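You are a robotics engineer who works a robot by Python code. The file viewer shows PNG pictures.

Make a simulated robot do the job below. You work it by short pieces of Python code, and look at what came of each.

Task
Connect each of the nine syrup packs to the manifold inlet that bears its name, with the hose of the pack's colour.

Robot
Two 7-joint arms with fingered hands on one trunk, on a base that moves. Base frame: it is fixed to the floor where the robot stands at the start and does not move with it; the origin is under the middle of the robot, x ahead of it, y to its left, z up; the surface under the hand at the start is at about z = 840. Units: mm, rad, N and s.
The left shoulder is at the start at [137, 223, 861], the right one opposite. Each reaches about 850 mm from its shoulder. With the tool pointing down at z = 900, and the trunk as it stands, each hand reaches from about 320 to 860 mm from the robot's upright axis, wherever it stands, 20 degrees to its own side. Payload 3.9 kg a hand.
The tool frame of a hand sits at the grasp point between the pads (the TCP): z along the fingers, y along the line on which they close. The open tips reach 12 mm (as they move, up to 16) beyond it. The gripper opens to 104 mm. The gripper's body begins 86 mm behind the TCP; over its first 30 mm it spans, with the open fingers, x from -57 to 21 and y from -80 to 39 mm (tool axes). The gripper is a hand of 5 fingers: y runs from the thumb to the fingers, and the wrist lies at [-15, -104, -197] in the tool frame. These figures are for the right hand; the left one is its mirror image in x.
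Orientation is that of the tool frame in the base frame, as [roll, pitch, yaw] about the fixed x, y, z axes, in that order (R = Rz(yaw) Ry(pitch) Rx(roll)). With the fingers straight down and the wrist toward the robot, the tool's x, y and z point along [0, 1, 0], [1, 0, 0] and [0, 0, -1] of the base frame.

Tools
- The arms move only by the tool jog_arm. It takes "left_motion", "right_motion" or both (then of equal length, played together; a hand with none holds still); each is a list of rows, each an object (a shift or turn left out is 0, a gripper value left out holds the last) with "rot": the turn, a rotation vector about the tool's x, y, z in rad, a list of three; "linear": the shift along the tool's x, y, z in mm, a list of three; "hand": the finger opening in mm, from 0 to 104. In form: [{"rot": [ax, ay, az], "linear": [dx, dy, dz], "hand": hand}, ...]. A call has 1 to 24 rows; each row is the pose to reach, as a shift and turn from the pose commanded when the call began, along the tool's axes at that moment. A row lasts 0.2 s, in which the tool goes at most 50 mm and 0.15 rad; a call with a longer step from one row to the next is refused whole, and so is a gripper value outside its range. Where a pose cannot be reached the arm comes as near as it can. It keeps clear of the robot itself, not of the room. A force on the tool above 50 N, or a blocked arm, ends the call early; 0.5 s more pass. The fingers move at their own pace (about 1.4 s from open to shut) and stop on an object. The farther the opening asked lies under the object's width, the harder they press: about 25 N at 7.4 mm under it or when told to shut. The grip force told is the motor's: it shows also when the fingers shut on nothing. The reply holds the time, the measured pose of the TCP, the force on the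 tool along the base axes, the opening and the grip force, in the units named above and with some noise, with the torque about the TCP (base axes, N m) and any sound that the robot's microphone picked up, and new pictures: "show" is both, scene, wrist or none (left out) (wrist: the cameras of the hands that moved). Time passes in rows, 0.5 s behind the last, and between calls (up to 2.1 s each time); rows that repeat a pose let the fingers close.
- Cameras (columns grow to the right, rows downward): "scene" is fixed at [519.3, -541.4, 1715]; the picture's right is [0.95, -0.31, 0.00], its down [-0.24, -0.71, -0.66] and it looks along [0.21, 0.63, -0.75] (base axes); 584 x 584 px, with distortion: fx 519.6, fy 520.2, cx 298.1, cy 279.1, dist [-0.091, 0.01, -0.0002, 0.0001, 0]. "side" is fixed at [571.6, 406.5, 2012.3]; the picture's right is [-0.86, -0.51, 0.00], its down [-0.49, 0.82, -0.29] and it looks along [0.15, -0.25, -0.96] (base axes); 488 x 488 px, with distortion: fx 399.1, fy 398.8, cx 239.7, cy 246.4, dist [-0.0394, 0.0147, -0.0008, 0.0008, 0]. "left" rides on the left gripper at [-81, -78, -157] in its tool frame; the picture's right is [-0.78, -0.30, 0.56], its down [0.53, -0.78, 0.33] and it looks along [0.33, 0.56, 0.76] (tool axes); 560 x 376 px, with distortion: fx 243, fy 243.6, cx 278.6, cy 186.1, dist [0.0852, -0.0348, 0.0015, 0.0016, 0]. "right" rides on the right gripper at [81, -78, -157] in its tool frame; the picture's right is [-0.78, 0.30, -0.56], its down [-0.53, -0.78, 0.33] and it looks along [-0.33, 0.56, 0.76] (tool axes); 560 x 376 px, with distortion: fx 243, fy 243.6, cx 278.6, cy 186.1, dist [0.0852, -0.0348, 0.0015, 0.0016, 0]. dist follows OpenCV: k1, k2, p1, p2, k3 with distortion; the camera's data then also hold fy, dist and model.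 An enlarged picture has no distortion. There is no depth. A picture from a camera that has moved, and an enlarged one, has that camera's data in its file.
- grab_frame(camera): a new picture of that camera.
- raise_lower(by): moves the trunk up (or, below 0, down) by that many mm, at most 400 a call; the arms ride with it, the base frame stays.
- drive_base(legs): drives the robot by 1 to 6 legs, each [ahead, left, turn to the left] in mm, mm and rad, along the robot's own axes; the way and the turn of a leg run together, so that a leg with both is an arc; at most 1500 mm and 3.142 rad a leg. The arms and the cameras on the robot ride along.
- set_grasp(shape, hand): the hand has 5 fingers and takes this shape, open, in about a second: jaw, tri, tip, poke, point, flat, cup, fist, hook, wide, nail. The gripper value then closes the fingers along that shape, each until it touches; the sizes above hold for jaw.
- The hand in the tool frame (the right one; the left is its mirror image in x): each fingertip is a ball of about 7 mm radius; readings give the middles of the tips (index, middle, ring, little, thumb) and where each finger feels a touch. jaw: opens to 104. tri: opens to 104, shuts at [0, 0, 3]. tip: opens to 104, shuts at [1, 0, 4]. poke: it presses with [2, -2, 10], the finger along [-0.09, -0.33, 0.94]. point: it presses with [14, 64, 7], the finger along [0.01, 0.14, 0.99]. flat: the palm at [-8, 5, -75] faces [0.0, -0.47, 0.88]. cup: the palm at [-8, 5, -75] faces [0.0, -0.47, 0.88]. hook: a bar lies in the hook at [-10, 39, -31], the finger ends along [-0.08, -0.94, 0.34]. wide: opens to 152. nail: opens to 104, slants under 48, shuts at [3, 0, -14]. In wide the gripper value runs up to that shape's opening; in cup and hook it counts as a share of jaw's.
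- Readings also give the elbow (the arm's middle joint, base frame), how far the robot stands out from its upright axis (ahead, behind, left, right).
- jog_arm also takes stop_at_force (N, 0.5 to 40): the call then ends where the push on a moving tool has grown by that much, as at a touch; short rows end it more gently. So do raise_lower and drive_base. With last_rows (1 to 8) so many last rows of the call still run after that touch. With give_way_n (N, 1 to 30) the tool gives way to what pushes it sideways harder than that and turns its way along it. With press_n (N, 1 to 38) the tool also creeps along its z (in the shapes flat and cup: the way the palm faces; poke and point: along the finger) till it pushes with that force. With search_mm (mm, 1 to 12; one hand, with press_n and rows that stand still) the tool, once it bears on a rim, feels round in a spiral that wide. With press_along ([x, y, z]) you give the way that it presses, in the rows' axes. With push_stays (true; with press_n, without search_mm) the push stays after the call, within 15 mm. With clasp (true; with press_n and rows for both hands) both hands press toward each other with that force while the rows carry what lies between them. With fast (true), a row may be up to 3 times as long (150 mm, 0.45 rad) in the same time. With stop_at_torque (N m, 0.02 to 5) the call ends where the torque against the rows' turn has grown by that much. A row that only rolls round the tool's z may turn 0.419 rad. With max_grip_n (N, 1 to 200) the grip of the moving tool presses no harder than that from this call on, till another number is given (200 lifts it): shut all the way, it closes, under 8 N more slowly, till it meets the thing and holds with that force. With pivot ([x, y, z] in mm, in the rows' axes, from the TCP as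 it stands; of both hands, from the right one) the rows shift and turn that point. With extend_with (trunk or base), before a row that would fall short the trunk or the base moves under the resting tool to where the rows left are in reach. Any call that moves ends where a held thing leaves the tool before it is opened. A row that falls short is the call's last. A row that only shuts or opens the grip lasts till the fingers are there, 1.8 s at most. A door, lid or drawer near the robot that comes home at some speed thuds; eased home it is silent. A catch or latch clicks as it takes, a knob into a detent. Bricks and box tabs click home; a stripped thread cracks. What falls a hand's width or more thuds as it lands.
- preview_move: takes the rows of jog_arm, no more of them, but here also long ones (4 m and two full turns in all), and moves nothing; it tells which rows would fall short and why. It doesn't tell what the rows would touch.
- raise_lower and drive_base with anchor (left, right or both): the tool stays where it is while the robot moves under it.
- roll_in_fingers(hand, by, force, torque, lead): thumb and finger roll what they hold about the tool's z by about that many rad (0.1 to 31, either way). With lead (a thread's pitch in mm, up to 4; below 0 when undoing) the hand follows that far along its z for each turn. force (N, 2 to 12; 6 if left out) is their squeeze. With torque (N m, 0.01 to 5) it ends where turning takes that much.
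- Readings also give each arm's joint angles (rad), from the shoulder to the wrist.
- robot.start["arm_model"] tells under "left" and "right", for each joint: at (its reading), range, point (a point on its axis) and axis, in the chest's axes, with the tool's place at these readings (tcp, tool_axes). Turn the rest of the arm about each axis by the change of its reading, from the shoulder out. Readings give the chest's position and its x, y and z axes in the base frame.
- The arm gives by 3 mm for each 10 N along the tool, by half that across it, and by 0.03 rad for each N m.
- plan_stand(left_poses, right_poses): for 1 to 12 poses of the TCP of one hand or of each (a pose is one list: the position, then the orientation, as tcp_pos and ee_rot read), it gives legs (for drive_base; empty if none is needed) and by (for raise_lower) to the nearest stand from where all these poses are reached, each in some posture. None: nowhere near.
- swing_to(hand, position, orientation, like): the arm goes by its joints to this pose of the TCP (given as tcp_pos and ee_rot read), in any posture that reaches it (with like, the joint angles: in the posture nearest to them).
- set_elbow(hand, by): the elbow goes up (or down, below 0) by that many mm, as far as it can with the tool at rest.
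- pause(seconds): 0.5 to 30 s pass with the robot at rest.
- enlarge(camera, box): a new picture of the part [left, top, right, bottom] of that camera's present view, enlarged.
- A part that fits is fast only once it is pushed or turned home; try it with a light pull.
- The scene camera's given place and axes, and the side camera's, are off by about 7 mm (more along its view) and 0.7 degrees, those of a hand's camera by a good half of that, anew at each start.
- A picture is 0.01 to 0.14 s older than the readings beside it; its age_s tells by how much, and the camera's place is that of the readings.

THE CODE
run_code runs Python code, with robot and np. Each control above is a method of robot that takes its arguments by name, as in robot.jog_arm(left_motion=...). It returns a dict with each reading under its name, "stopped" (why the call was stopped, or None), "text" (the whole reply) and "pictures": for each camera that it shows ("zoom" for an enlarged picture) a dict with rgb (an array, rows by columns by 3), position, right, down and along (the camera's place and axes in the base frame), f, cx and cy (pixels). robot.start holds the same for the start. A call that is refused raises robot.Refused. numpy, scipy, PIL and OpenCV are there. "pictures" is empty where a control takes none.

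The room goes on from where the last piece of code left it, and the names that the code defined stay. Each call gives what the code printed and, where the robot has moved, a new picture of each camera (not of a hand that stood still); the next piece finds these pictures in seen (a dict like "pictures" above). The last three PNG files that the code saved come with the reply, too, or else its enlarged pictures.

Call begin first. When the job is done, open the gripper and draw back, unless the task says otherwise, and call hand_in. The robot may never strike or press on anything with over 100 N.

Request:
begin()

```text
The code runs in /workdir/runs/start0.
time_s: 0.0
left_tcp_pos: [501.7, 328.2, 1060.9]
left_ee_rot: [-3.141, 0.003, 1.571]
left_wrist_force: [0.0, -0.4, -0.1]
left_torque: [0.01, -0.01, 0.0]
left_gripper_width: 103.5
left_grasp_force: 0.1
left_shape: jaw
left_fingertips: [[-6.1, 58.4, 2.9], [10.4, 59.4, 4.3], [28.3, 60.3, 0.3], [42.4, 57.0, -18.8], [0.8, -59.2, 1.8]]
left_joint angles: [2.822, 0.937, -1.237, 1.499, 1.623, -2.014, 0.586]
left_elbow: [280.7, 475.6, 1010.7]
right_tcp_pos: [539.2, -40.4, 1017.2]
right_ee_rot: [-3.139, 0.003, 1.572]
right_wrist_force: [0.0, 0.4, 0.4]
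right_torque: [0.03, 0.01, -0.02]
right_gripper_width: 103.7
right_grasp_force: 0.2
right_shape: jaw
right_fingertips: [[5.7, 58.1, 2.7], [-10.9, 58.9, 4.2], [-28.4, 58.1, 0.2], [-43.4, 57.5, -19.5], [0.2, -58.5, 2.6]]
right_joint angles: [2.595, 0.293, -1.093, 1.497, -1.705, 2.011, -1.99]
right_elbow: [400.7, -300.4, 1036.8]
trunk travel left (down, up): [-25.0, 366.0]
robot x, y, heading: [1.3, 0.1, 0.001]
stands out: [615.0, 461.0, 550.0, 375.0]
chest position: [104.0, 1.0, 878.9]
chest axes: [[0.8895, -0.0006, -0.457], [0.0, 1.0, -0.0013], [0.457, 0.0012, 0.8895]]
at 0 s; pictures: scene, right, left, side
```

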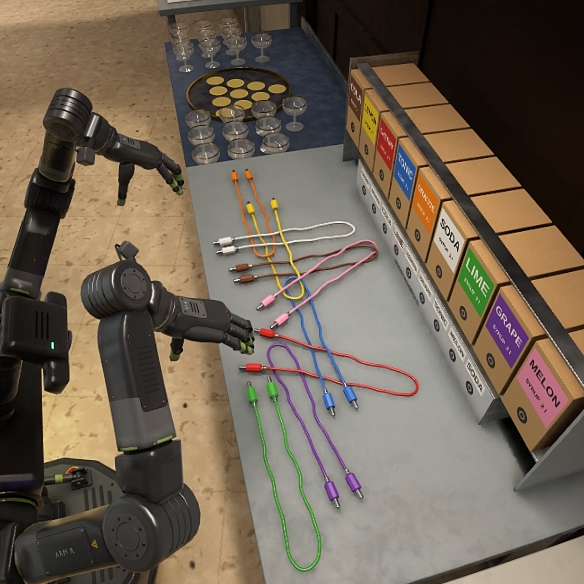

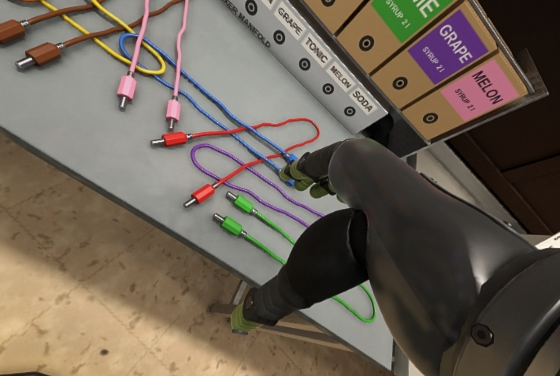

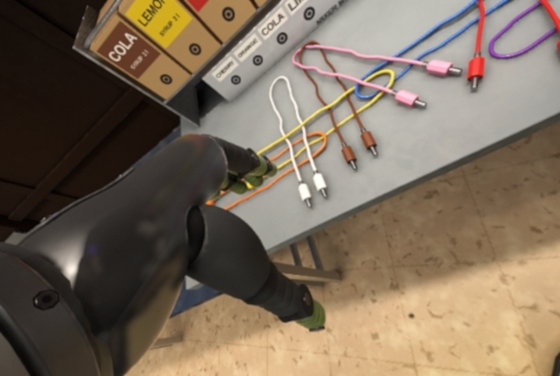

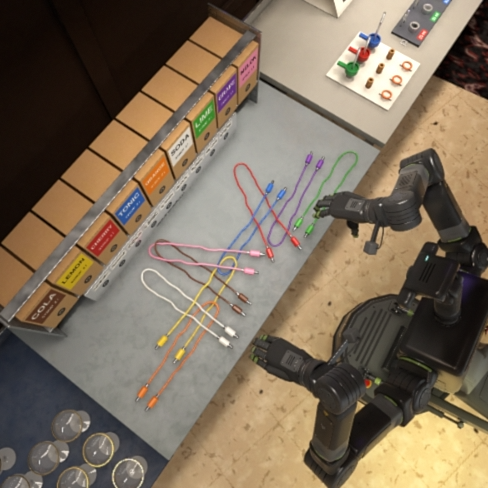

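```python
import json
print(robot.start.keys())
print(robot.start['text'][:200])
print(robot.start['arm_model'])
for k,v in robot.start['pictures'].items():
    print(k,{a:b for a,b in v.items() if a!='rgb'})
from PIL import Image
def sv(p,n):
    Image.fromarray(p['rgb']).save(n)
r=robot.enlarge(camera='scene',box=[330,40,584,460]); sv(r['pictures']['zoom'],'a.png'); print({a:b for a,b in r['pictures']['zoom'].items() if a!='rgb'}, r['pictures']['zoom']['rgb'].shape)
r=robot.enlarge(camera='scene',box=[200,150,430,380]); sv(r['pictures']['zoom'],'b.png')
r=robot.enlarge(camera='side',box=[120,130,380,420]); sv(r['pictures']['zoom'],'c.png')
```

```text
dict_keys(['stopped', 'text', 'time_s', 'left_tcp_pos', 'left_ee_rot', 'left_wrist_force', 'left_torque', 'left_gripper_width', 'left_grasp_force', 'left_shape', 'left_fingertips', 'left_joint angles', 'left_elbow', 'right_tcp_pos', 'right_ee_rot', 'right_wrist_force', 'right_torque', 'right_gripper_width', 'right_grasp_force', 'right_shape', 'right_fingertips', 'right_joint angles', 'right_elbow', 'trunk travel left (down, up)', 'robot x, y, heading', 'stands out', 'chest position', 'chest axes', 'pictures', 'arm_model'])
time_s: 0.0
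left_tcp_pos: [501.7, 328.2, 1060.9]
left_ee_rot: [-3.141, 0.003, 1.571]
left_wrist_force: [0.0, -0.4, -0.1]
left_torque: [0.01, -0.01, 0.0]
left_gripper_width: 103.5
left_grasp_force: 0.1
{'left': {'at': [2.82167, 0.93724, -1.23691, 1.49906, 1.62263, -2.01463, 0.58661], 'range': [[-1.15192, 2.96706], [-0.40143, 2.56563], [-2.56563, 2.56563], [0.03491, 2.51327], [-2.86234, 2.86234], [-2.00713, 2.00713], [-3.00197, 3.00197]], 'point': [[36.5, 152.4, -0.3], [36.5, 221.9, -0.2], [54.5, 301.1, 55.2], [95.2, 474.6, 200.9], [93.0, 442.9, 294.5], [80.5, 339.9, 472.0], [130.1, 340.0, 448.2]], 'axis': [[0.0006, -1.0, -0.0012], [-0.9504, -0.0009, 0.311], [-0.1837, -0.8054, -0.5636], [0.9802, -0.1934, -0.043], [0.061, 0.5011, -0.8632], [-0.2391, -0.8323, -0.5001], [-0.9014, -0.0013, 0.433]], 'slides': [False, False, False, False, False, False, False], 'tcp': [263.9, 325.2, 344.8], 'tool_axes': [[-0.0008, 1.0, 0.0014], [0.8883, 0.0001, 0.4593], [0.4593, 0.0016, -0.8883]]}, 'right': {'at': [2.596, 0.29287, -1.09293, 1.49697, -1.70571, 2.01062, -1.9895], 'range': [[-1.15192, 2.96706], [-0.40143, 2.56563], [-2.56563, 2.56563], [0.03491, 2.51327], [-2.86234, 2.86234], [-2.00713, 2.00713], [-3.00197, 3.00197]], 'point': [[36.7, -154.7, -0.6], [36.8, -224.2, -0.7], [85.3, -252.6, 79.9], [193.3, -301.9, 277.1], [181.8, -229.1, 342.8], [135.5, -59.2, 449.1], [185.1, -59.2, 425.3]], 'axis': [[0.0006, -1.0, -0.0012], [0.8568, 0.0011, -0.5157], [0.4939, -0.2893, 0.82], [-0.829, -0.4411, 0.3437], [-0.2251, 0.8259, 0.517], [-0.3958, 0.4073, -0.8231], [0.9015, 0.0012, -0.4329]], 'slides': [False, False, False, False, False, False, False], 'tcp': [318.9, -43.9, 321.9], 'tool_axes': [[-0.0007, 1.0, 0.0013], [0.8882, 0.0, 0.4594], [0.4594, 0.0015, -0.8882]]}}
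scene {'position': array([ 519.3, -541.4, 1715. ]), 'right': array([ 0.9492, -0.3148,  0.    ]), 'down': array([-0.2353, -0.7095, -0.6643]), 'along': array([ 0.2091,  0.6305, -0.7475]), 'f': 519.6, 'cx': 298.1, 'cy': 279.1, 'fy': 520.2, 'dist': array([-0.091 ,  0.01  , -0.0002,  0.0001,  0.    ]), 'model': 'radial', 'age_s': 0.041}
right {'position': array([ 460.2,   40.5, 1173.2]), 'right': array([ 0.2965, -0.7752,  0.5578]), 'down': array([-0.7763, -0.5358, -0.332 ]), 'along': array([ 0.5563, -0.3346, -0.7607]), 'f': 243.0, 'cx': 278.6, 'cy': 186.1, 'fy': 243.6, 'dist': array([ 0.0852, -0.0348,  0.0015,  0.0016,  0.    ]), 'model': 'radial', 'age_s': 0.032}
left {'position': array([ 423.8,  245.7, 1217.8]), 'right': array([-0.2962, -0.777 , -0.5555]), 'down': array([-0.7773,  0.5339, -0.3326]), 'along': array([ 0.555 ,  0.3334, -0.7621]), 'f': 243.0, 'cx': 278.6, 'cy': 186.1, 'fy': 243.6, 'dist': array([ 0.0852, -0.0348,  0.0015,  0.0016,  0.    ]), 'model': 'radial', 'age_s': 0.054}
side {'position': array([ 571.6,  406.5, 2012.3]), 'right': array([-0.8601, -0.5101,  0.    ]), 'down': array([-0.4885,  0.8238, -0.2875]), 'along': array([ 0.1467, -0.2473, -0.9578]), 'f': 399.1, 'cx': 239.7, 'cy': 246.4, 'fy': 398.8, 'dist': array([-0.0394,  0.0147, -0.0008,  0.0008,  0.    ]), 'model': 'radial', 'age_s': 0.039}
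{'position': array([ 519.3, -541.4, 1715. ]), 'right': array([ 0.9492, -0.3148,  0.    ]), 'down': array([-0.2353, -0.7095, -0.6643]), 'along': array([ 0.2091,  0.6305, -0.7475]), 'f': 691.2, 'cx': 145.5, 'cy': 333.5, 'age_s': 0.041} (584, 584, 3)
at 0 s; pictures: a.png, b.png, c.png
```

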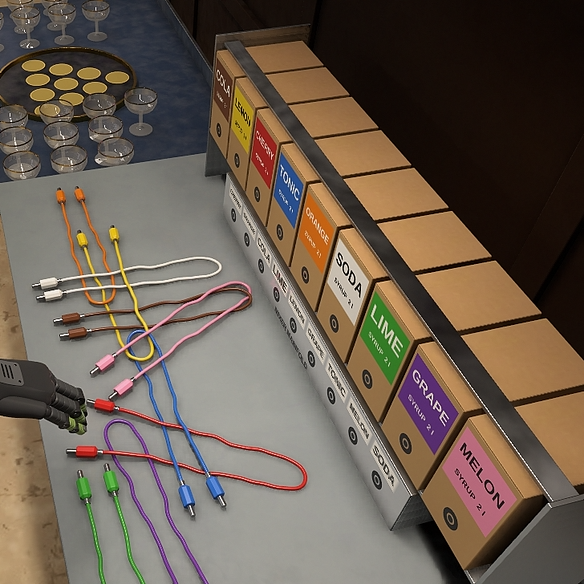

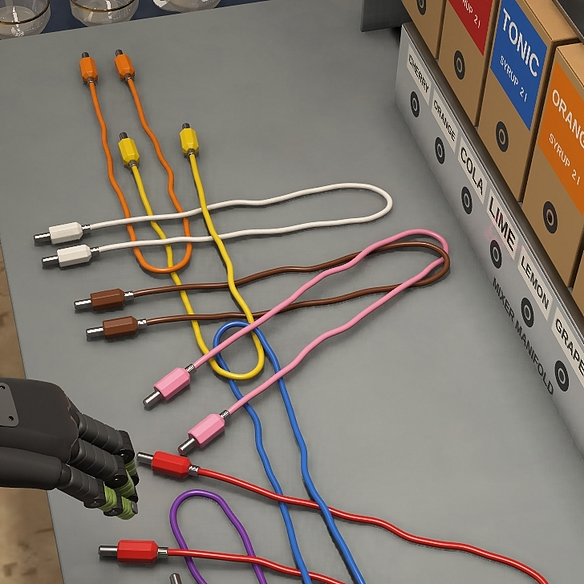

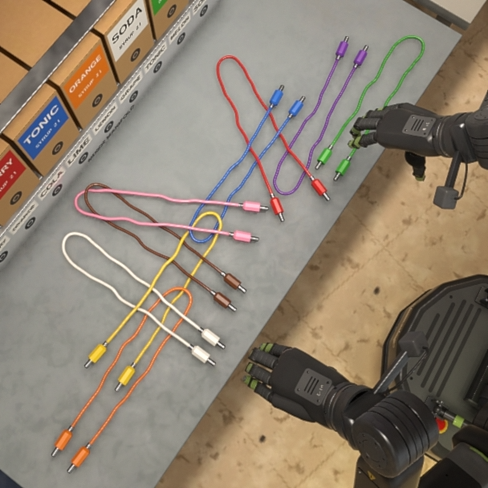

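```python
lib = r'''
import numpy as np, cv2
from PIL import Image, ImageDraw
from scipy.spatial.transform import Rotation as Rot
np.set_printoptions(precision=3, suppress=True, linewidth=160)
def sv(p,n):
    Image.fromarray(p['rgb'] if isinstance(p,dict) else p).save(n)
def camR(p): return np.array([p['right'],p['down'],p['along']],float)
def camK(p): return np.array([[p['f'],0,p['cx']],[0,p.get('fy',p['f']),p['cy']],[0,0,1.]])
def camD(p): return np.array(p.get('dist',np.zeros(5)),float)
def ray(p,uv):
    q=cv2.undistortPointsIter(np.array([[uv]],float),camK(p),camD(p),None,None,(3,50,1e-9))[0,0]
    d=camR(p).T@np.array([q[0],q[1],1.]); return np.array(p['position'],float),d/np.linalg.norm(d)
def proj(p,X):
    X=np.atleast_2d(np.array(X,float)); Xc=(X-p['position'])@camR(p).T
    return cv2.projectPoints(Xc,np.zeros(3),np.zeros(3),camK(p),camD(p))[0][:,0].squeeze()
def onz(p,uv,z):
    o,d=ray(p,uv); return o+d*(z-o[2])/d[2]
def onplane(p,uv,P,n):
    o,d=ray(p,uv); n=np.array(n,float); return o+d*((np.array(P)-o)@n)/(d@n)
def tri(obs):
    A=np.zeros((3,3));b=np.zeros(3);rs=[]
    for p,uv in obs:
        o,d=ray(p,uv);M=np.eye(3)-np.outer(d,d);A+=M;b+=M@o;rs.append((o,M))
    X=np.linalg.solve(A,b); return X,np.array([np.linalg.norm(M@(X-o)) for o,M in rs])
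def RR(rpy): return Rot.from_euler('xyz',rpy).as_matrix()
def rpy(R): return Rot.from_matrix(R).as_euler('xyz')
'''
open('lib.py','w').write(lib); exec(lib)
def zoom(cam,box,name=None):
    p=robot.enlarge(camera=cam,box=[int(b) for b in box])['pictures']['zoom']
    if name: sv(p,name)
    return p
z1=zoom('scene',[235,325,335,425],'a.png')
z2=zoom('scene',[430,330,550,450],'b.png')
z3=zoom('right',[250,0,550,200],'c.png')
```

```text
at 0 s; pictures: a.png, b.png, c.png
```

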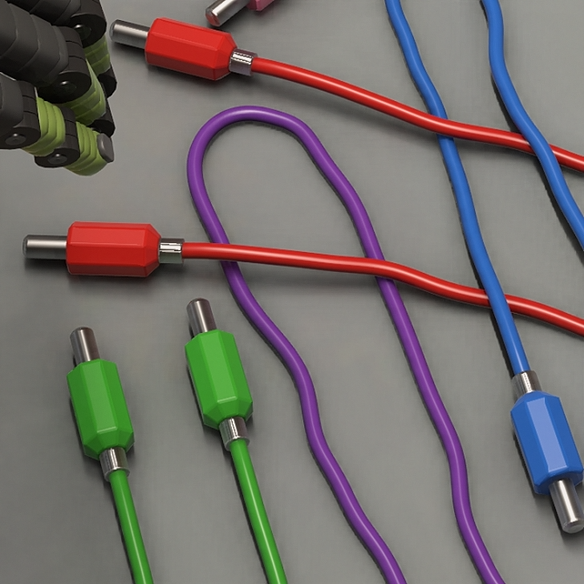

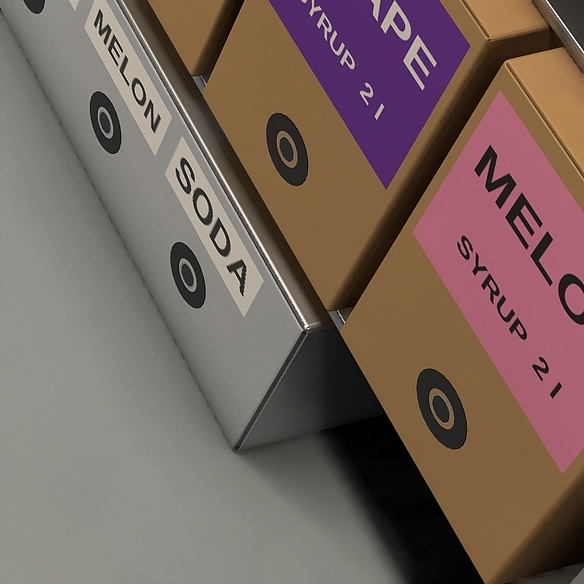

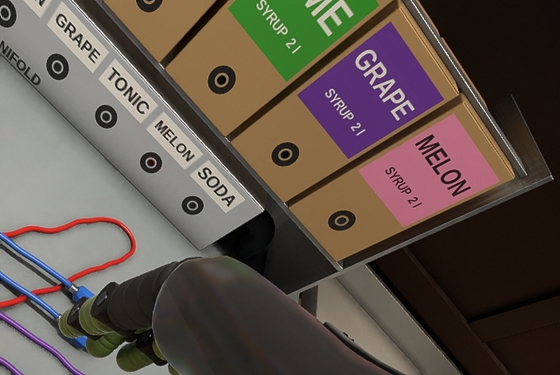

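```python
zs1=zoom('scene',[335,110,465,240],'a.png')
zs2=zoom('scene',[380,215,540,375],'b.png')
zl=zoom('left',[140,0,350,130],'c.png')
```

```text
at 0 s; pictures: a.png, b.png, c.png
```

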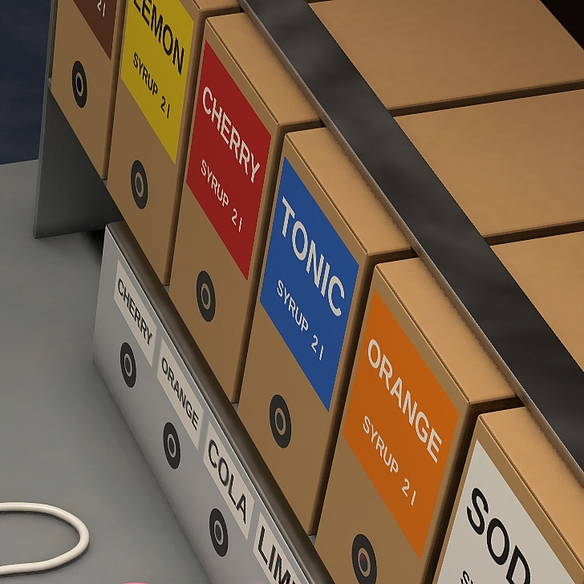

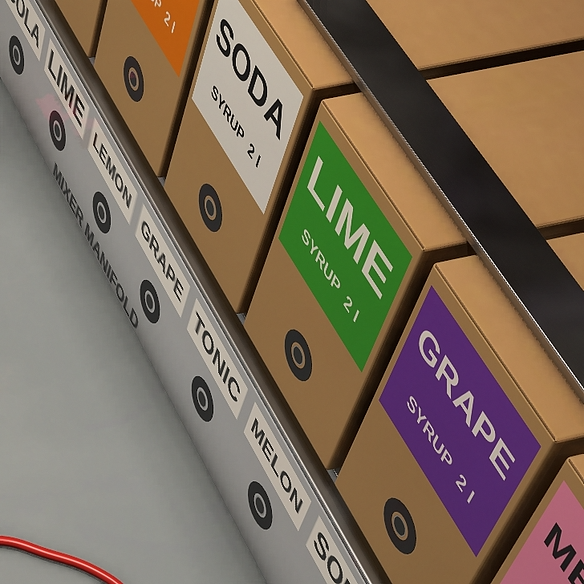

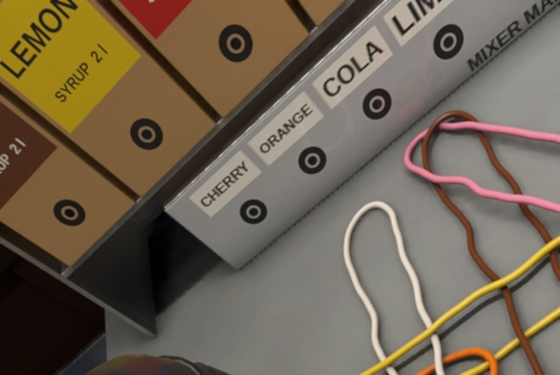

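```python
zd1=zoom('side',[30,190,170,330],'a.png')
zd2=zoom('side',[140,70,280,210],'b.png')
zr=zoom('right',[220,0,470,140],'c.png')
```

```text
at 0 s; pictures: a.png, b.png, c.png
```

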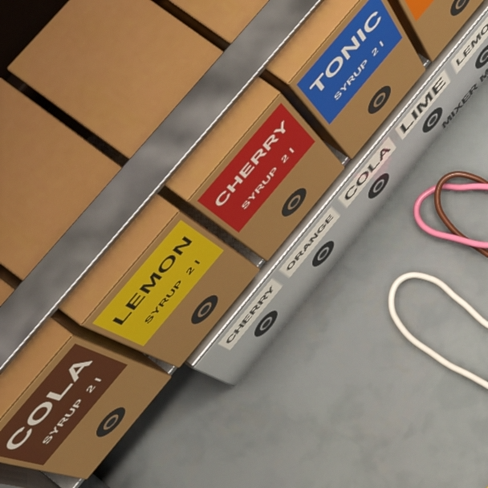

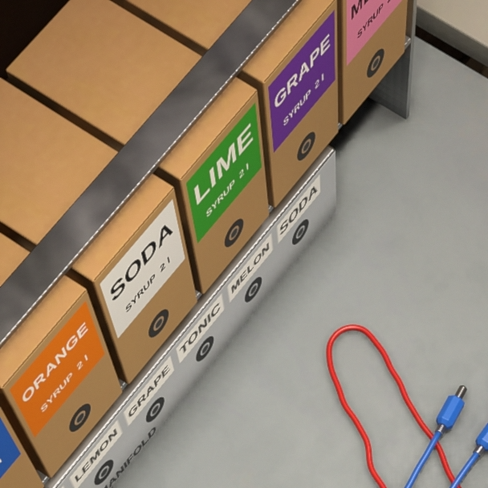

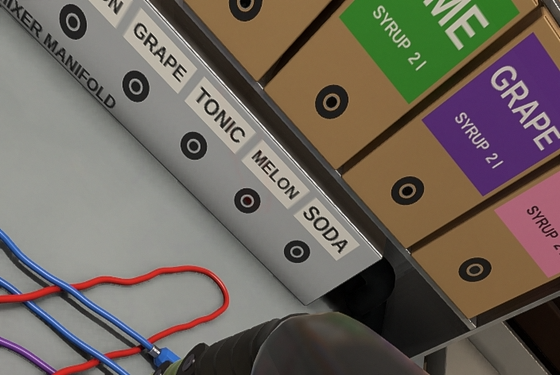

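```python
def refine(p,uv,rad=20):
    # centre of dark ring by ellipse fit
    g=p['rgb'].astype(float).max(2)
    u,v=int(uv[0]),int(uv[1]); x0=max(u-rad,0);y0=max(v-rad,0)
    s=g[y0:v+rad+1,x0:u+rad+1]
    s=cv2.resize(s,None,fx=4,fy=4,interpolation=cv2.INTER_CUBIC)
    th=(np.percentile(s,8)+np.percentile(s,70))/2
    m=(s<th).astype(np.uint8)
    cs,_=cv2.findContours(m,cv2.RETR_EXTERNAL,cv2.CHAIN_APPROX_NONE)
    c0=((u-x0)*4.+1.5,(v-y0)*4.+1.5)
    cs=[c for c in cs if len(c)>20 and cv2.pointPolygonTest(cv2.convexHull(c),c0,False)>=0]
    if not cs: return np.array(uv,float),None
    c=max(cs,key=cv2.contourArea); e=cv2.fitEllipse(cv2.convexHull(c))
    q=np.array([(e[0][0]-1.5)/4+x0,(e[0][1]-1.5)/4+y0])
    if np.linalg.norm(q-uv)>3.5: return np.array(uv,float),None
    return q,np.array(e[1])/4
obs={
'P_cola':[(zs1,(79,84),'scene'),(zl,(69,212),'left'),(zd1,(110,422),'side')],
'P_lemon':[(zs1,(139,184),'scene'),(zl,(146,133),'left'),(zd1,(204,309),'side')],
'P_cherry':[(zs1,(206,296),'scene'),(zl,(235,43),'left'),(zd1,(293,202),'side')],
'P_tonic':[(zs1,(280,421),'scene'),(zd1,(379,100),'side')],
'P_orange':[(zs2,(133,79),'scene'),(zd2,(79,417),'side')],
'P_soda':[(zs2,(210,208),'scene'),(zd2,(158,323),'side')],
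'P_lime':[(zs2,(298,355),'scene'),(zd2,(233,232),'side'),(zr,(331,102),'right')],
'P_grape':[(z2,(287,149),'scene'),(zd2,(306,146),'side'),(zr,(407,191),'right')],
'P_melon':[(z2,(441,408),'scene'),(zd2,(375,63),'side'),(zr,(475,269),'right')],
'M_cherry':[(zs1,(128,365),'scene'),(zl,(253,211),'left'),(zd1,(266,323),'side')],
'M_orange':[(zs1,(172,445),'scene'),(zl,(312,160),'left'),(zd1,(323,253),'side')],
'M_cola':[(zs1,(218,532),'scene'),(zl,(377,103),'left'),(zd1,(378,186),'side')],
'M_lime':[(zs2,(57,130),'scene'),(zl,(448,42),'left'),(zd1,(432,120),'side')],
'M_lemon':[(zs2,(101,212),'scene'),(zd2,(104,472),'side'),(zr,(72,21),'right')],
'M_grape':[(zs2,(150,302),'scene'),(zd2,(155,410),'side'),(zr,(135,86),'right')],
'M_tonic':[(zs2,(202,398),'scene'),(zd2,(205,349),'side'),(zr,(194,146),'right')],
'M_melon':[(z2,(105,122),'scene'),(zd2,(253,290),'side'),(zr,(247,201),'right')],
'M_soda':[(z2,(188,275),'scene'),(zd2,(300,232),'side'),(zr,(297,251),'right')],
}
for k,o in obs.items():
    X,r=tri([(p,uv) for p,uv,c in o]); print(k,X,r)
```

```text
P_cola [1025.869  520.691  995.807] [10.65   7.794  7.837]
P_lemon [1017.546  416.852  996.604] [9.81  7.451 7.685]
P_cherry [1009.728  313.777  996.522] [9.04  7.18  7.525]
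P_tonic [1004.871  215.591  985.528] [4.714 4.714]
P_orange [996.946 110.877 986.421] [4.713 4.713]
P_soda [988.802   6.581 986.832] [3.875 3.875]
P_lime [978.989 -98.845 993.152] [4.602 4.2   3.172]
P_grape [ 970.187 -202.402  993.805] [3.35  3.779 2.984]
P_melon [ 961.749 -305.386  994.981] [2.788 3.737 2.95 ]
M_cherry [1016.517  401.655  882.916] [9.772 7.69  7.567]
M_orange [1010.811  327.869  883.243] [8.939 7.287 7.399]
M_cola [1004.603  254.113  883.832] [8.695 7.716 8.045]
M_lime [998.834 180.548 883.896] [7.929 7.074 7.545]
M_lemon [994.869 108.966 878.605] [6.102 4.121 3.7  ]
M_grape [989.512  34.756 878.063] [5.422 3.936 3.788]
M_tonic [983.01  -39.626 879.379] [4.56  4.191 3.805]
M_melon [ 977.379 -113.483  879.213] [3.976 4.111 3.572]
M_soda [ 971.611 -187.507  880.125] [3.695 3.934 3.369]
at 0 s; pictures: none, as the robot has not moved
```

```python
import time
S0={c:robot.grab_frame(camera=c)['pictures'][c] for c in ['scene','side','left','right']}
for sh in ['tri','nail','tip']:
    r=robot.set_grasp(shape=sh,hand='right'); print(sh,r['right_fingertips'],r['right_gripper_width'])
    for w in [45,20]:
        r=robot.jog_arm(right_motion=[{'hand':w}]*2); print(sh,w,r['right_fingertips'],r['right_gripper_width'])
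print(r['text'])
zoom('scene',[150,280,270,400],'a.png'); zoom('side',[300,170,390,260],'b.png')
```

```text
tri [[8.4, 58.2, 3.6], [-8.3, 58.8, 5.0], [-24.8, -7.9, -49.9], [-36.2, -9.5, -54.7], [0.2, -58.5, 2.6]] 102.1
tri 45 [[9.3, 29.6, 3.8], [-7.9, 29.6, 4.2], [-25.0, -6.3, -55.3], [-36.0, -9.2, -61.2], [0.4, -30.8, 3.1]] 44.1
tri 20 [[9.2, 16.8, 3.7], [-9.2, 16.6, 3.7], [-25.0, -6.3, -55.3], [-36.5, -8.0, -61.9], [-0.5, -18.2, 2.1]] 19.0
nail [[1.0, 56.2, 3.1], [-8.6, -4.8, -44.1], [-25.0, -6.3, -55.3], [-36.5, -8.0, -61.9], [-0.2, -58.2, 1.5]] 100.2
nail 45 [[1.1, 29.2, -14.0], [-9.0, -3.7, -46.7], [-25.0, -6.3, -55.3], [-36.5, -8.0, -61.9], [1.3, -29.3, -14.3]] 43.7
nail 20 [[2.8, 17.5, -14.0], [-9.0, -3.7, -46.7], [-25.0, -6.3, -55.3], [-37.0, -8.1, -62.5], [3.4, -18.3, -15.3]] 19.7
tip [[0.8, 54.8, 4.1], [-9.0, -3.7, -46.7], [-25.0, -6.3, -55.3], [-35.6, -8.3, -61.4], [0.9, -58.5, 1.5]] 94.8
tip 45 [[0.0, 28.5, 3.7], [-9.0, -3.7, -46.7], [-25.0, -6.3, -55.3], [-35.6, -8.3, -61.4], [0.2, -30.9, 3.2]] 44.1
tip 20 [[0.1, 16.6, 4.3], [-9.0, -3.7, -46.7], [-25.0, -6.3, -55.3], [-36.8, -7.8, -62.7], [1.0, -16.6, 1.6]] 19.8
time_s: 13.2
left_tcp_pos: [501.5, 328.6, 1060.5]
left_ee_rot: [-3.141, 0.003, 1.571]
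left_wrist_force: [-0.3, -0.5, 0.0]
left_mean force: [0.08, -0.01, 0.02]
left_torque: [-0.04, 0.0, -0.01]
left_gripper_width: 103.5
left_grasp_force: 0.1
left_shape: jaw
left_fingertips: [[-6.1, 58.4, 2.9], [10.4, 59.4, 4.3], [28.3, 60.3, 0.3], [42.4, 57.0, -18.8], [0.8, -59.2, 1.8]]
left_joint angles: [2.82, 0.939, -1.237, 1.499, 1.623, -2.014, 0.586]
left_elbow: [280.7, 475.6, 1010.7]
right_tcp_pos: [539.3, -43.3, 1017.8]
right_ee_rot: [-3.139, 0.003, 1.572]
right_wrist_force: [-0.2, 0.4, 0.3]
right_mean force: [0.14, -0.04, -0.11]
right_torque: [0.0, 0.02, 0.0]
right_gripper_width: 19.8
right_grasp_force: 0.1
right_shape: tip
right_fingertips: [[0.1, 16.6, 4.3], [-9.0, -3.7, -46.7], [-25.0, -6.3, -55.3], [-36.8, -7.8, -62.7], [1.0, -16.6, 1.6]]
right_joint angles: [2.597, 0.295, -1.093, 1.497, -1.703, 2.014, -1.991]
right_elbow: [403.3, -301.5, 1040.0]
right joints allow a turn about the tool's z of: [0.698, -1.047]
trunk travel left (down, up): [-25.0, 366.0]
robot x, y, heading: [1.3, 0.1, 0.001]
stands out: [582.0, 461.0, 550.0, 376.0]
chest position: [104.0, 1.0, 878.9]
chest axes: [[0.8895, -0.0006, -0.457], [0.0, 1.0, -0.0013], [0.457, 0.0011, 0.8895]]
at 13 s; pictures: scene, right, side, a.png, b.png
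```

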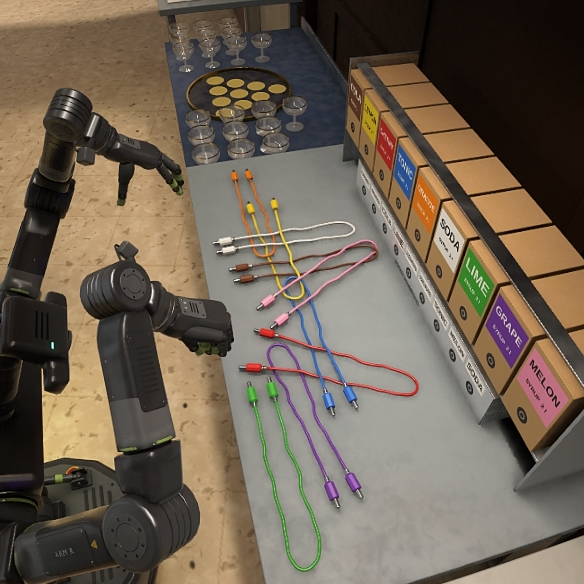

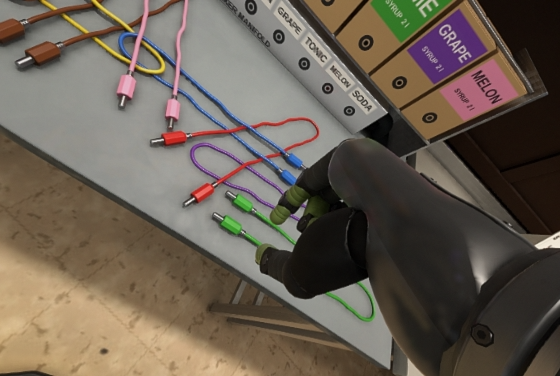

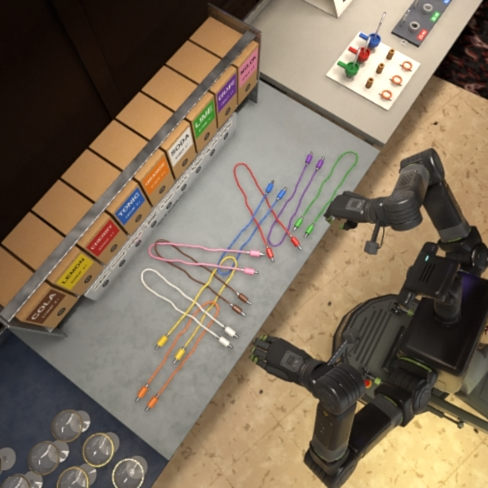

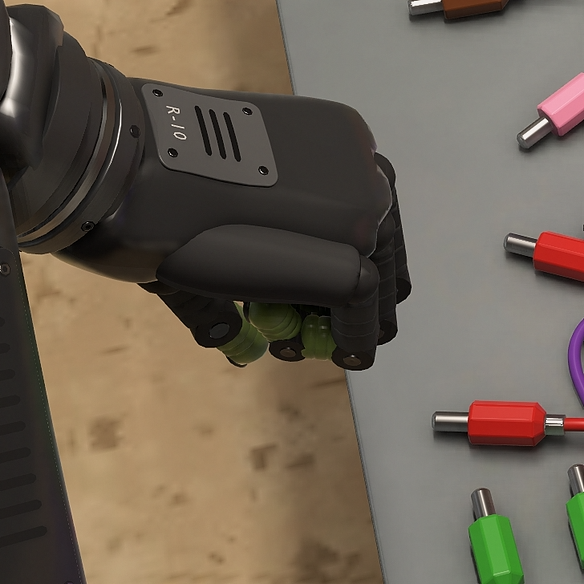

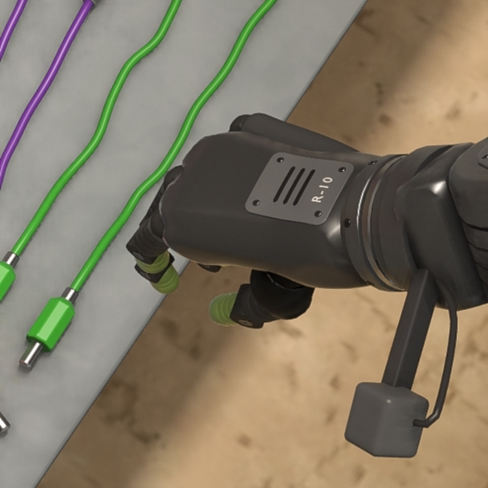

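```python
def ortho(p,z,xr,yr,res=1.0,grid=50):
    xs=np.arange(xr[1],xr[0],-res); ys=np.arange(yr[1],yr[0],-res)
    Y,X=np.meshgrid(ys,xs); P=np.stack([X.ravel(),Y.ravel(),np.full(X.size,z)],1)
    Xc=(P-p['position'])@camR(p).T
    x=Xc[:,0]/Xc[:,2]; y=Xc[:,1]/Xc[:,2]; k=camD(p); r2=x*x+y*y
    f=1+k[0]*r2+k[1]*r2*r2
    xd=x*f+2*k[2]*x*y+k[3]*(r2+2*x*x); yd=y*f+k[2]*(r2+2*y*y)+2*k[3]*x*y
    u=(xd*p['f']+p['cx']); v=(yd*p.get('fy',p['f'])+p['cy'])
    bad=(Xc[:,2]<=0)|(r2>3); u[bad]=-10
    im=cv2.remap(p['rgb'],u.reshape(X.shape).astype(np.float32),v.reshape(X.shape).astype(np.float32),cv2.INTER_CUBIC)
    im=np.ascontiguousarray(im)
    if grid:
        for gx in range(int(np.ceil(xr[0]/grid))*grid,int(xr[1]),grid):
            r_=int(round((xr[1]-gx)/res)); cv2.putText(im,str(gx),(0,r_+4),0,0.35,(0,255,255),1)
            for gy in range(int(np.ceil(yr[0]/grid))*grid,int(yr[1]),grid):
                c_=int(round((yr[1]-gy)/res)); cv2.drawMarker(im,(c_,r_),(0,255,255),0,3,1)
        for gy in range(int(np.ceil(yr[0]/grid))*grid,int(yr[1]),grid):
            c_=int(round((yr[1]-gy)/res)); cv2.putText(im,str(gy),(c_-12,10),0,0.35,(0,255,255),1)
    return im
sv(ortho(seen['side'],845,(400,1100),(-500,800),1.2),'a.png')
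sv(ortho(seen['scene'],845,(400,1100),(-500,800),1.2),'b.png')
zoom('side',[220,200,488,468],'c.png')
```

```text
at 13 s; pictures: a.png, b.png, c.png
```

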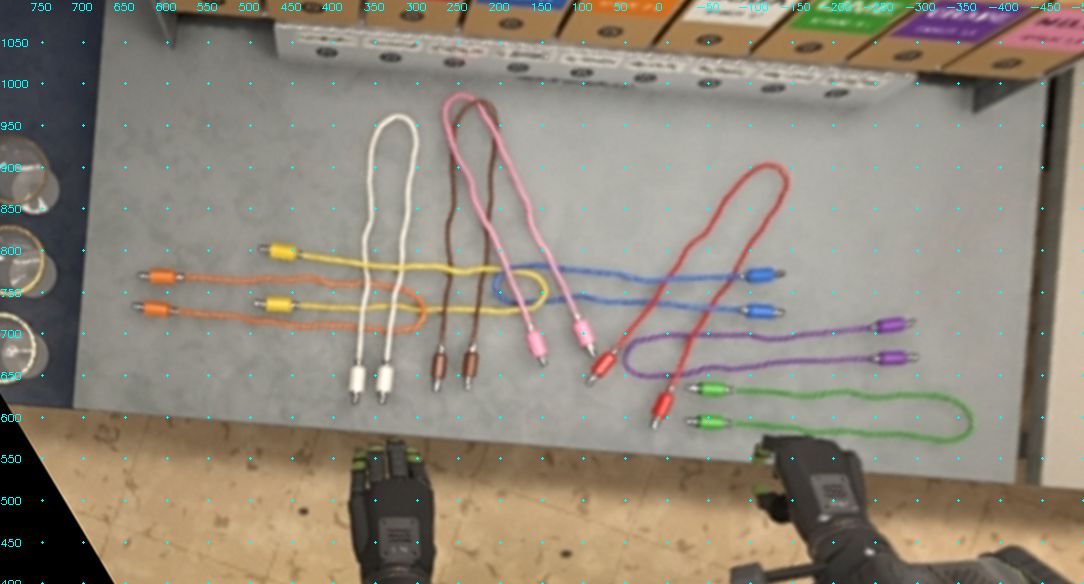

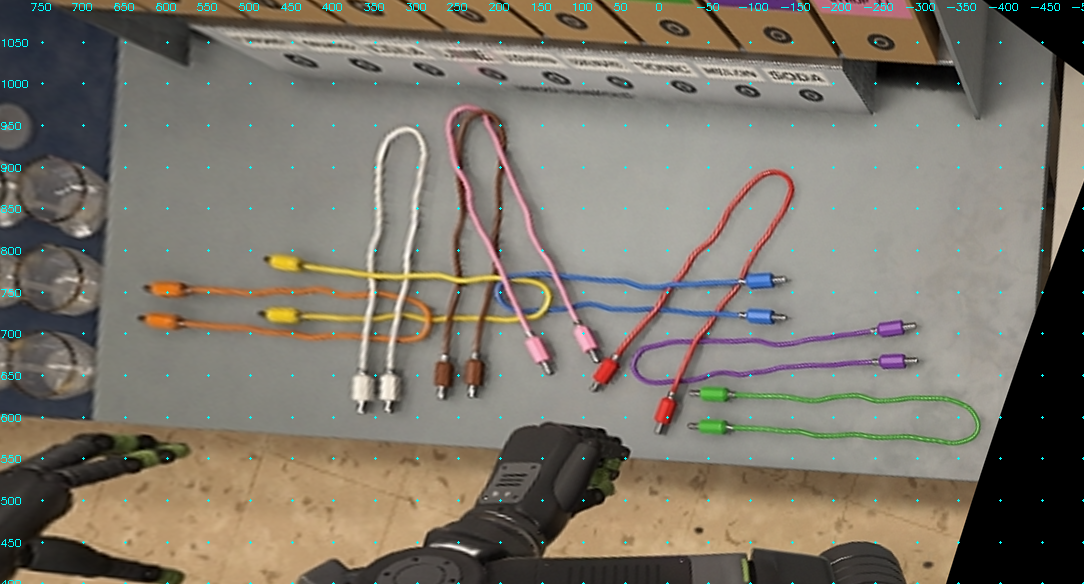

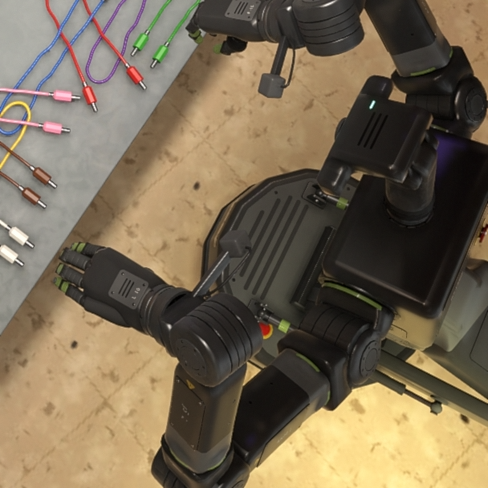

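```python
lib2=r'''
from scipy.optimize import least_squares
AM=robot.start['arm_model']
ST={}
def upd(r):
    ST.update({k:v for k,v in r.items() if k not in('pictures',)}); return r
def rd():
    return upd(robot.pause(seconds=0.5))
def pose(h): return np.array(ST[h+'_tcp_pos'],float),RR(ST[h+'_ee_rot'])
def chest(): return np.array(ST['chest position'],float),np.array(ST['chest axes'],float).T
def Q(h): return np.array(ST[h+'_joint angles'],float)
_A={h:dict(at=np.array(AM[h]['at']),pt=np.array(AM[h]['point']),ax=np.array(AM[h]['axis'])/np.linalg.norm(AM[h]['axis'],axis=1)[:,None],tcp=np.array(AM[h]['tcp']),R=Rot.from_matrix(np.array(AM[h]['tool_axes']).T).as_matrix(),rng=np.array(AM[h]['range'])) for h in('left','right')}
def rodr(a,t):
    K=np.array([[0,-a[2],a[1]],[a[2],0,-a[0]],[-a[1],a[0],0]]); return np.eye(3)+np.sin(t)*K+(1-np.cos(t))*K@K
def fk(h,q,ch=None,full=False):
    A=_A[h]; c,C=ch if ch is not None else chest()
    R=C.copy();t=c.copy();pts=[];axs=[]
    for i in range(7):
        pts.append(R@A['pt'][i]+t); axs.append(R@A['ax'][i])
        Ri=rodr(A['ax'][i],q[i]-A['at'][i]); t=t+R@(A['pt'][i]-Ri@A['pt'][i]); R=R@Ri
    p=R@A['tcp']+t; Rt=R@A['R']
    return (p,Rt,np.array(pts),np.array(axs)) if full else (p,Rt)
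def ik(h,p,R,q0,ch=None,marg=0.03,it=80,center=0.0):
    A=_A[h]; lo=A['rng'][:,0]+marg; hi=A['rng'][:,1]-marg; q=np.clip(np.array(q0,float),lo,hi)
    ch=ch if ch is not None else chest()
    for k in range(it):
        pp,RR_,pts,axs=fk(h,q,ch,True)
        e=np.r_[(p-pp)/300,cv2.Rodrigues(R@RR_.T)[0][:,0]]
        if np.linalg.norm(e)<3e-4 and (center==0 or k>25): break
        J=np.vstack([np.cross(axs,pp-pts).T/300,axs.T])
        free=np.ones(7,bool)
        for _ in range(3):
            Jf=J*free; Ji=Jf.T@np.linalg.inv(Jf@Jf.T+1e-3*np.eye(6)); dq=Ji@e
            if center and k<25:
                u=(q-(lo+hi)/2)/((hi-lo)/2); dq+=(np.diag(free*1.)-Ji@Jf)@(-center*u**5)
            b=((q<=lo+1e-6)&(dq<0))|((q>=hi-1e-6)&(dq>0))
            if not b.any(): break
            free&=~b
        n=np.abs(dq).max()
        if n>0.4: dq*=0.4/n
        q=np.clip(q+dq,lo,hi)
    return q,np.linalg.norm(e)
def margin(h,q):
    r=_A[h]['rng']; return np.minimum(q-r[:,0],r[:,1]-q)
def iks(h,p,R,ch=None,n=20,seed=0):
    rg=np.random.default_rng(seed); r=_A[h]['rng']; out=[]
    for i in range(n):
        q,e=ik(h,p,R,rg.uniform(r[:,0],r[:,1]),ch,center=0.5,it=60)
        if e<2e-3 and not any(np.abs(q-o).max()<0.3 for o in out): out.append(q)
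    return sorted(out,key=lambda q:-margin(h,q).min())
def brief(h=None):
    for hh in ([h] if h else ['left','right']):
        print(hh,'p',ST[hh+'_tcp_pos'],'rot',ST[hh+'_ee_rot'],'F',ST.get(hh+'_wrist_force'),'w',ST[hh+'_gripper_width'],'g',ST[hh+'_grasp_force'],'q',ST[hh+'_joint angles'],'elb',ST[hh+'_elbow'])
    if ST.get('stopped'): print('STOPPED',ST['stopped'])
'''
open('lib2.py','w').write(lib2); exec(lib2)
rd()
for h in ['left','right']: print(fk(h,Q(h)),pose(h))
r=upd(robot.raise_lower(by=220)); print(r['text'])
for h in ['left','right']: print(fk(h,Q(h))[0],pose(h)[0])
```

```text
(array([ 496.589,  327.026, 1063.864]), array([[-0.   ,  1.   ,  0.001],
       [ 1.   ,  0.   , -0.001],
       [-0.001,  0.001, -1.   ]])) (array([ 501.5,  328.6, 1060.5]), array([[-0.   ,  1.   , -0.001],
       [ 1.   ,  0.   , -0.003],
       [-0.003, -0.001, -1.   ]]))
(array([ 534.216,  -44.192, 1019.702]), array([[ 0.001,  1.   ,  0.   ],
       [ 1.   , -0.001, -0.002],
       [-0.002,  0.   , -1.   ]])) (array([ 539.3,  -43.3, 1017.8]), array([[-0.001,  1.   , -0.003],
       [ 1.   ,  0.001, -0.003],
       [-0.003, -0.003, -1.   ]]))
time_s: 17.0
left_tcp_pos: [502.5, 328.6, 1279.0]
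left_ee_rot: [-3.138, -0.001, 1.57]
left_wrist_force: [0.3, -0.4, -0.8]
left_torque: [0.01, 0.02, 0.01]
left_gripper_width: 103.5
left_grasp_force: 0.0
left_shape: jaw
left_fingertips: [[-6.1, 58.4, 2.9], [10.4, 59.4, 4.3], [28.3, 60.3, 0.3], [42.4, 57.0, -18.8], [0.8, -59.2, 1.8]]
left_joint angles: [2.011, 0.757, -0.855, 1.333, 1.218, -2.011, 0.419]
left_elbow: [258.3, 436.8, 1225.9]
right_tcp_pos: [539.8, -40.7, 1236.2]
right_ee_rot: [-3.139, 0.003, 1.572]
right_wrist_force: [0.5, -0.5, 1.1]
right_torque: [-0.01, 0.0, 0.01]
right_gripper_width: 21.6
right_grasp_force: 0.1
right_shape: tip
right_fingertips: [[-0.4, 17.0, 4.2], [-9.0, -3.7, -46.7], [-25.0, -6.3, -55.3], [-36.8, -7.8, -62.7], [0.0, -18.0, 3.4]]
right_joint angles: [2.18, 0.278, -1.353, 1.267, -1.735, 1.714, -2.176]
right_elbow: [306.9, -297.8, 1292.2]
trunk travel left (down, up): [-245.0, 146.0]
robot x, y, heading: [1.3, 0.1, 0.001]
stands out: [584.0, 396.0, 516.0, 366.0]
chest position: [-5.3, 1.5, 1129.0]
chest axes: [[0.9967, -0.0001, -0.0816], [0.0, 1.0, -0.0012], [0.0816, 0.0012, 0.9967]]
[ 497.299  326.937 1282.274] [ 502.5  328.6 1279. ]
[ 535.203  -43.46  1238.851] [ 539.8  -40.7 1236.2]
at 17 s; pictures: scene, right, left, side
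```

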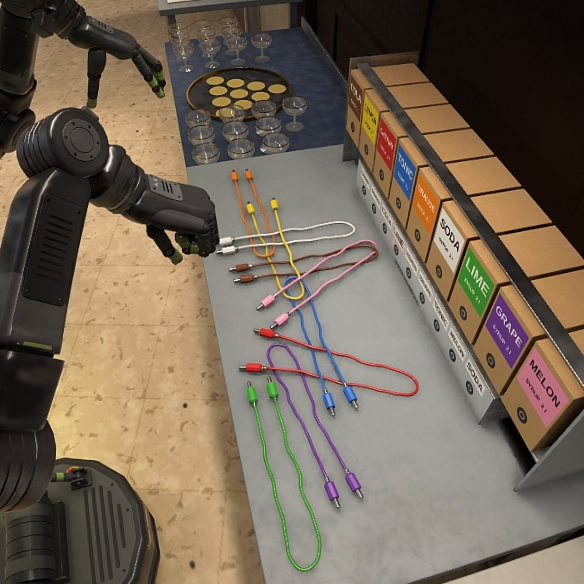

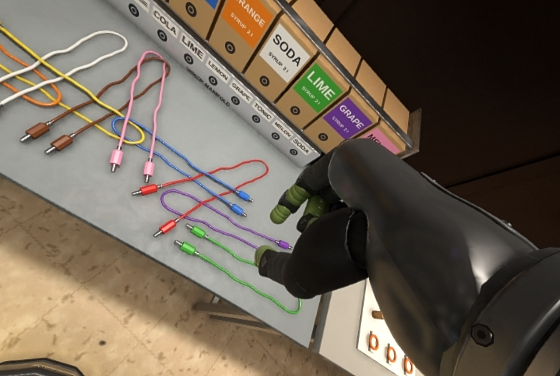

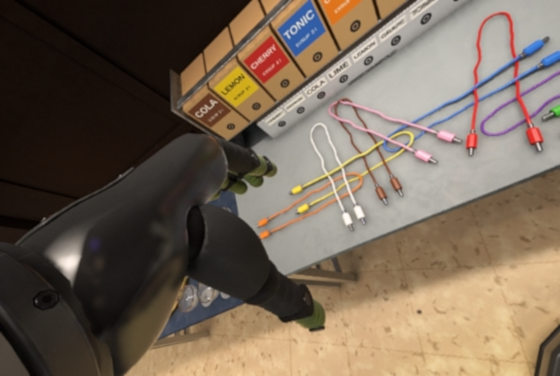

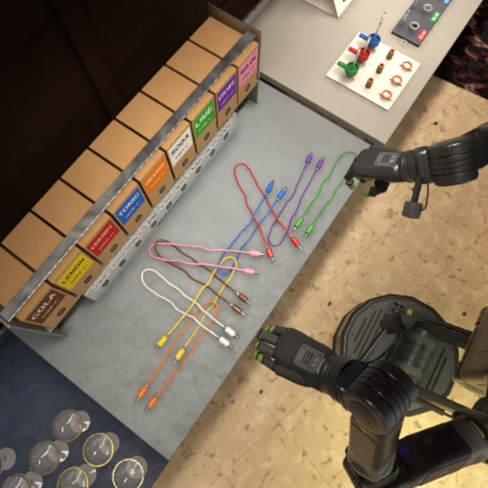

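```python
def Rz(t): return rodr([0,0,1],t)
def graspR(h,phi,a,opt='B',roll=0):
    # phi heading of pin, a tilt; roll>0 lifts thumb side
    p=np.array([np.cos(phi),np.sin(phi),0]); up=np.array([0,0,1.])
    s=(-1 if opt=='B' else 1)*(1 if h=='right' else -1)
    z=p*np.sin(a)-up*np.cos(a); x=s*(p*np.cos(a)+up*np.sin(a)); y=np.cross(z,x)
    R=np.stack([x,y,z],1)
    sg=-np.sign(np.cross(p,y)[2])
    return rodr(p,sg*roll)@R
d=np.radians
t0=time.time()
for opt,a in [('B',50),('A',35)]:
  for X in [350,450,550,680]:
    for Y in [-250,0,200]:
        row=[]
        for phi in [-135,-90,-45,0,45,90,135,180]:
            s=iks('right',np.array([X,Y,860.]),graspR('right',d(phi),d(a),opt),n=6)
            row.append('%5.2f'%margin('right',s[0]).min() if s else '  -  ')
        print(opt,X,Y,' '.join(row))
print(time.time()-t0)
```

```text
B 350 -250   -     -     -    0.07  0.52  0.33  0.04  0.13
B 350 0   -     -    0.15  0.05  0.32  0.43  0.18   -  
B 350 200   -     -     -    0.05  0.51  0.39   -     -  
B 450 -250   -    0.14   -    0.35  0.63  0.18   -    0.03
B 450 0   -     -    0.34  0.10  0.68  0.54   -     -  
B 450 200   -     -     -    0.34  0.48  0.25   -     -  
B 550 -250  0.10  0.27   -    0.70  0.75   -     -     -  
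B 550 0   -    0.03  0.30  0.66  0.75   -     -     -  
B 550 200   -     -     -    0.33  0.35   -     -     -  
B 680 -250   -    0.56  0.12  0.93   -     -     -     -  
B 680 0   -     -    0.48  0.63   -     -     -     -  
B 680 200   -     -     -    0.14   -     -     -     -  
A 350 -250   -    0.19  0.22   -     -    0.18  0.41  0.16
A 350 0   -     -     -     -     -    0.06  0.40   -  
A 350 200   -     -     -     -     -    0.19  0.59   -  
A 450 -250  0.03  0.07  0.18   -    0.08  0.48  0.26  0.09
A 450 0   -     -    0.03   -     -    0.26  0.09   -  
A 450 200   -     -     -     -     -    0.26  0.38   -  
A 550 -250   -     -    0.16  0.32  0.14  0.46  0.23   -  
A 550 0   -     -     -     -    0.27  0.47   -     -  
A 550 200   -     -     -     -    0.07  0.42   -     -  
A 680 -250   -     -     -    0.57  1.02  0.22   -     -  
A 680 0   -     -     -    0.03  0.46  0.73   -     -  
A 680 200   -     -     -     -     -    0.03   -     -  
47.068371534347534
at 17 s; pictures: none, as the robot has not moved
```

```python
print(onz(seen['side'],(333,345),200),onz(seen['scene'],(158,555),200))
S1={c:seen[c] for c in seen}; S1pose={h:pose(h) for h in ['left','right']}
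zl1=zoom('left',[170,10,440,150]); zr1=zoom('right',[120,0,400,180])
r=upd(robot.drive_base(legs=[[0,90,0],[0,0,-0.078],[285,0,0]])); print(r['text'])
sv(zl1,'a.png'); sv(zr1,'b.png')
```

```text
[260.735 120.591 200.   ] [267.519 -93.188 200.   ]
time_s: 20.2
left_tcp_pos: [806.3, 361.6, 1280.6]
left_ee_rot: [-3.138, -0.002, 1.498]
left_wrist_force: [1.1, -0.1, -0.2]
left_torque: [0.0, 0.05, -0.04]
left_gripper_width: 103.5
left_grasp_force: 0.1
left_shape: jaw
left_fingertips: [[-6.1, 58.4, 2.9], [10.4, 59.4, 4.3], [28.3, 60.3, 0.3], [42.4, 57.0, -18.8], [0.8, -59.2, 1.8]]
left_joint angles: [2.016, 0.763, -0.85, 1.344, 1.223, -2.018, 0.424]
left_elbow: [573.2, 489.2, 1225.8]
right_tcp_pos: [818.0, -10.1, 1238.0]
right_ee_rot: [-3.139, 0.003, 1.498]
right_wrist_force: [0.6, -0.3, -0.2]
right_torque: [0.03, 0.04, 0.01]
right_gripper_width: 21.6
right_grasp_force: 0.1
right_shape: tip
right_fingertips: [[-0.4, 17.0, 4.2], [-9.0, -3.7, -46.7], [-25.0, -6.3, -55.3], [-36.8, -7.8, -62.7], [0.0, -18.0, 3.4]]
right_joint angles: [2.185, 0.281, -1.349, 1.281, -1.731, 1.719, -2.166]
right_elbow: [565.6, -247.8, 1291.2]
trunk travel left (down, up): [-244.0, 147.0]
robot x, y, heading: [282.0, 74.5, -0.069]
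stands out: [584.0, 394.0, 517.0, 368.0]
chest position: [283.5, 71.8, 1129.1]
chest axes: [[0.9938, -0.0713, -0.085], [0.0714, 0.9974, -0.0012], [0.0848, -0.0049, 0.9964]]
at 20 s; pictures: scene, right, left, side, a.png, b.png
```

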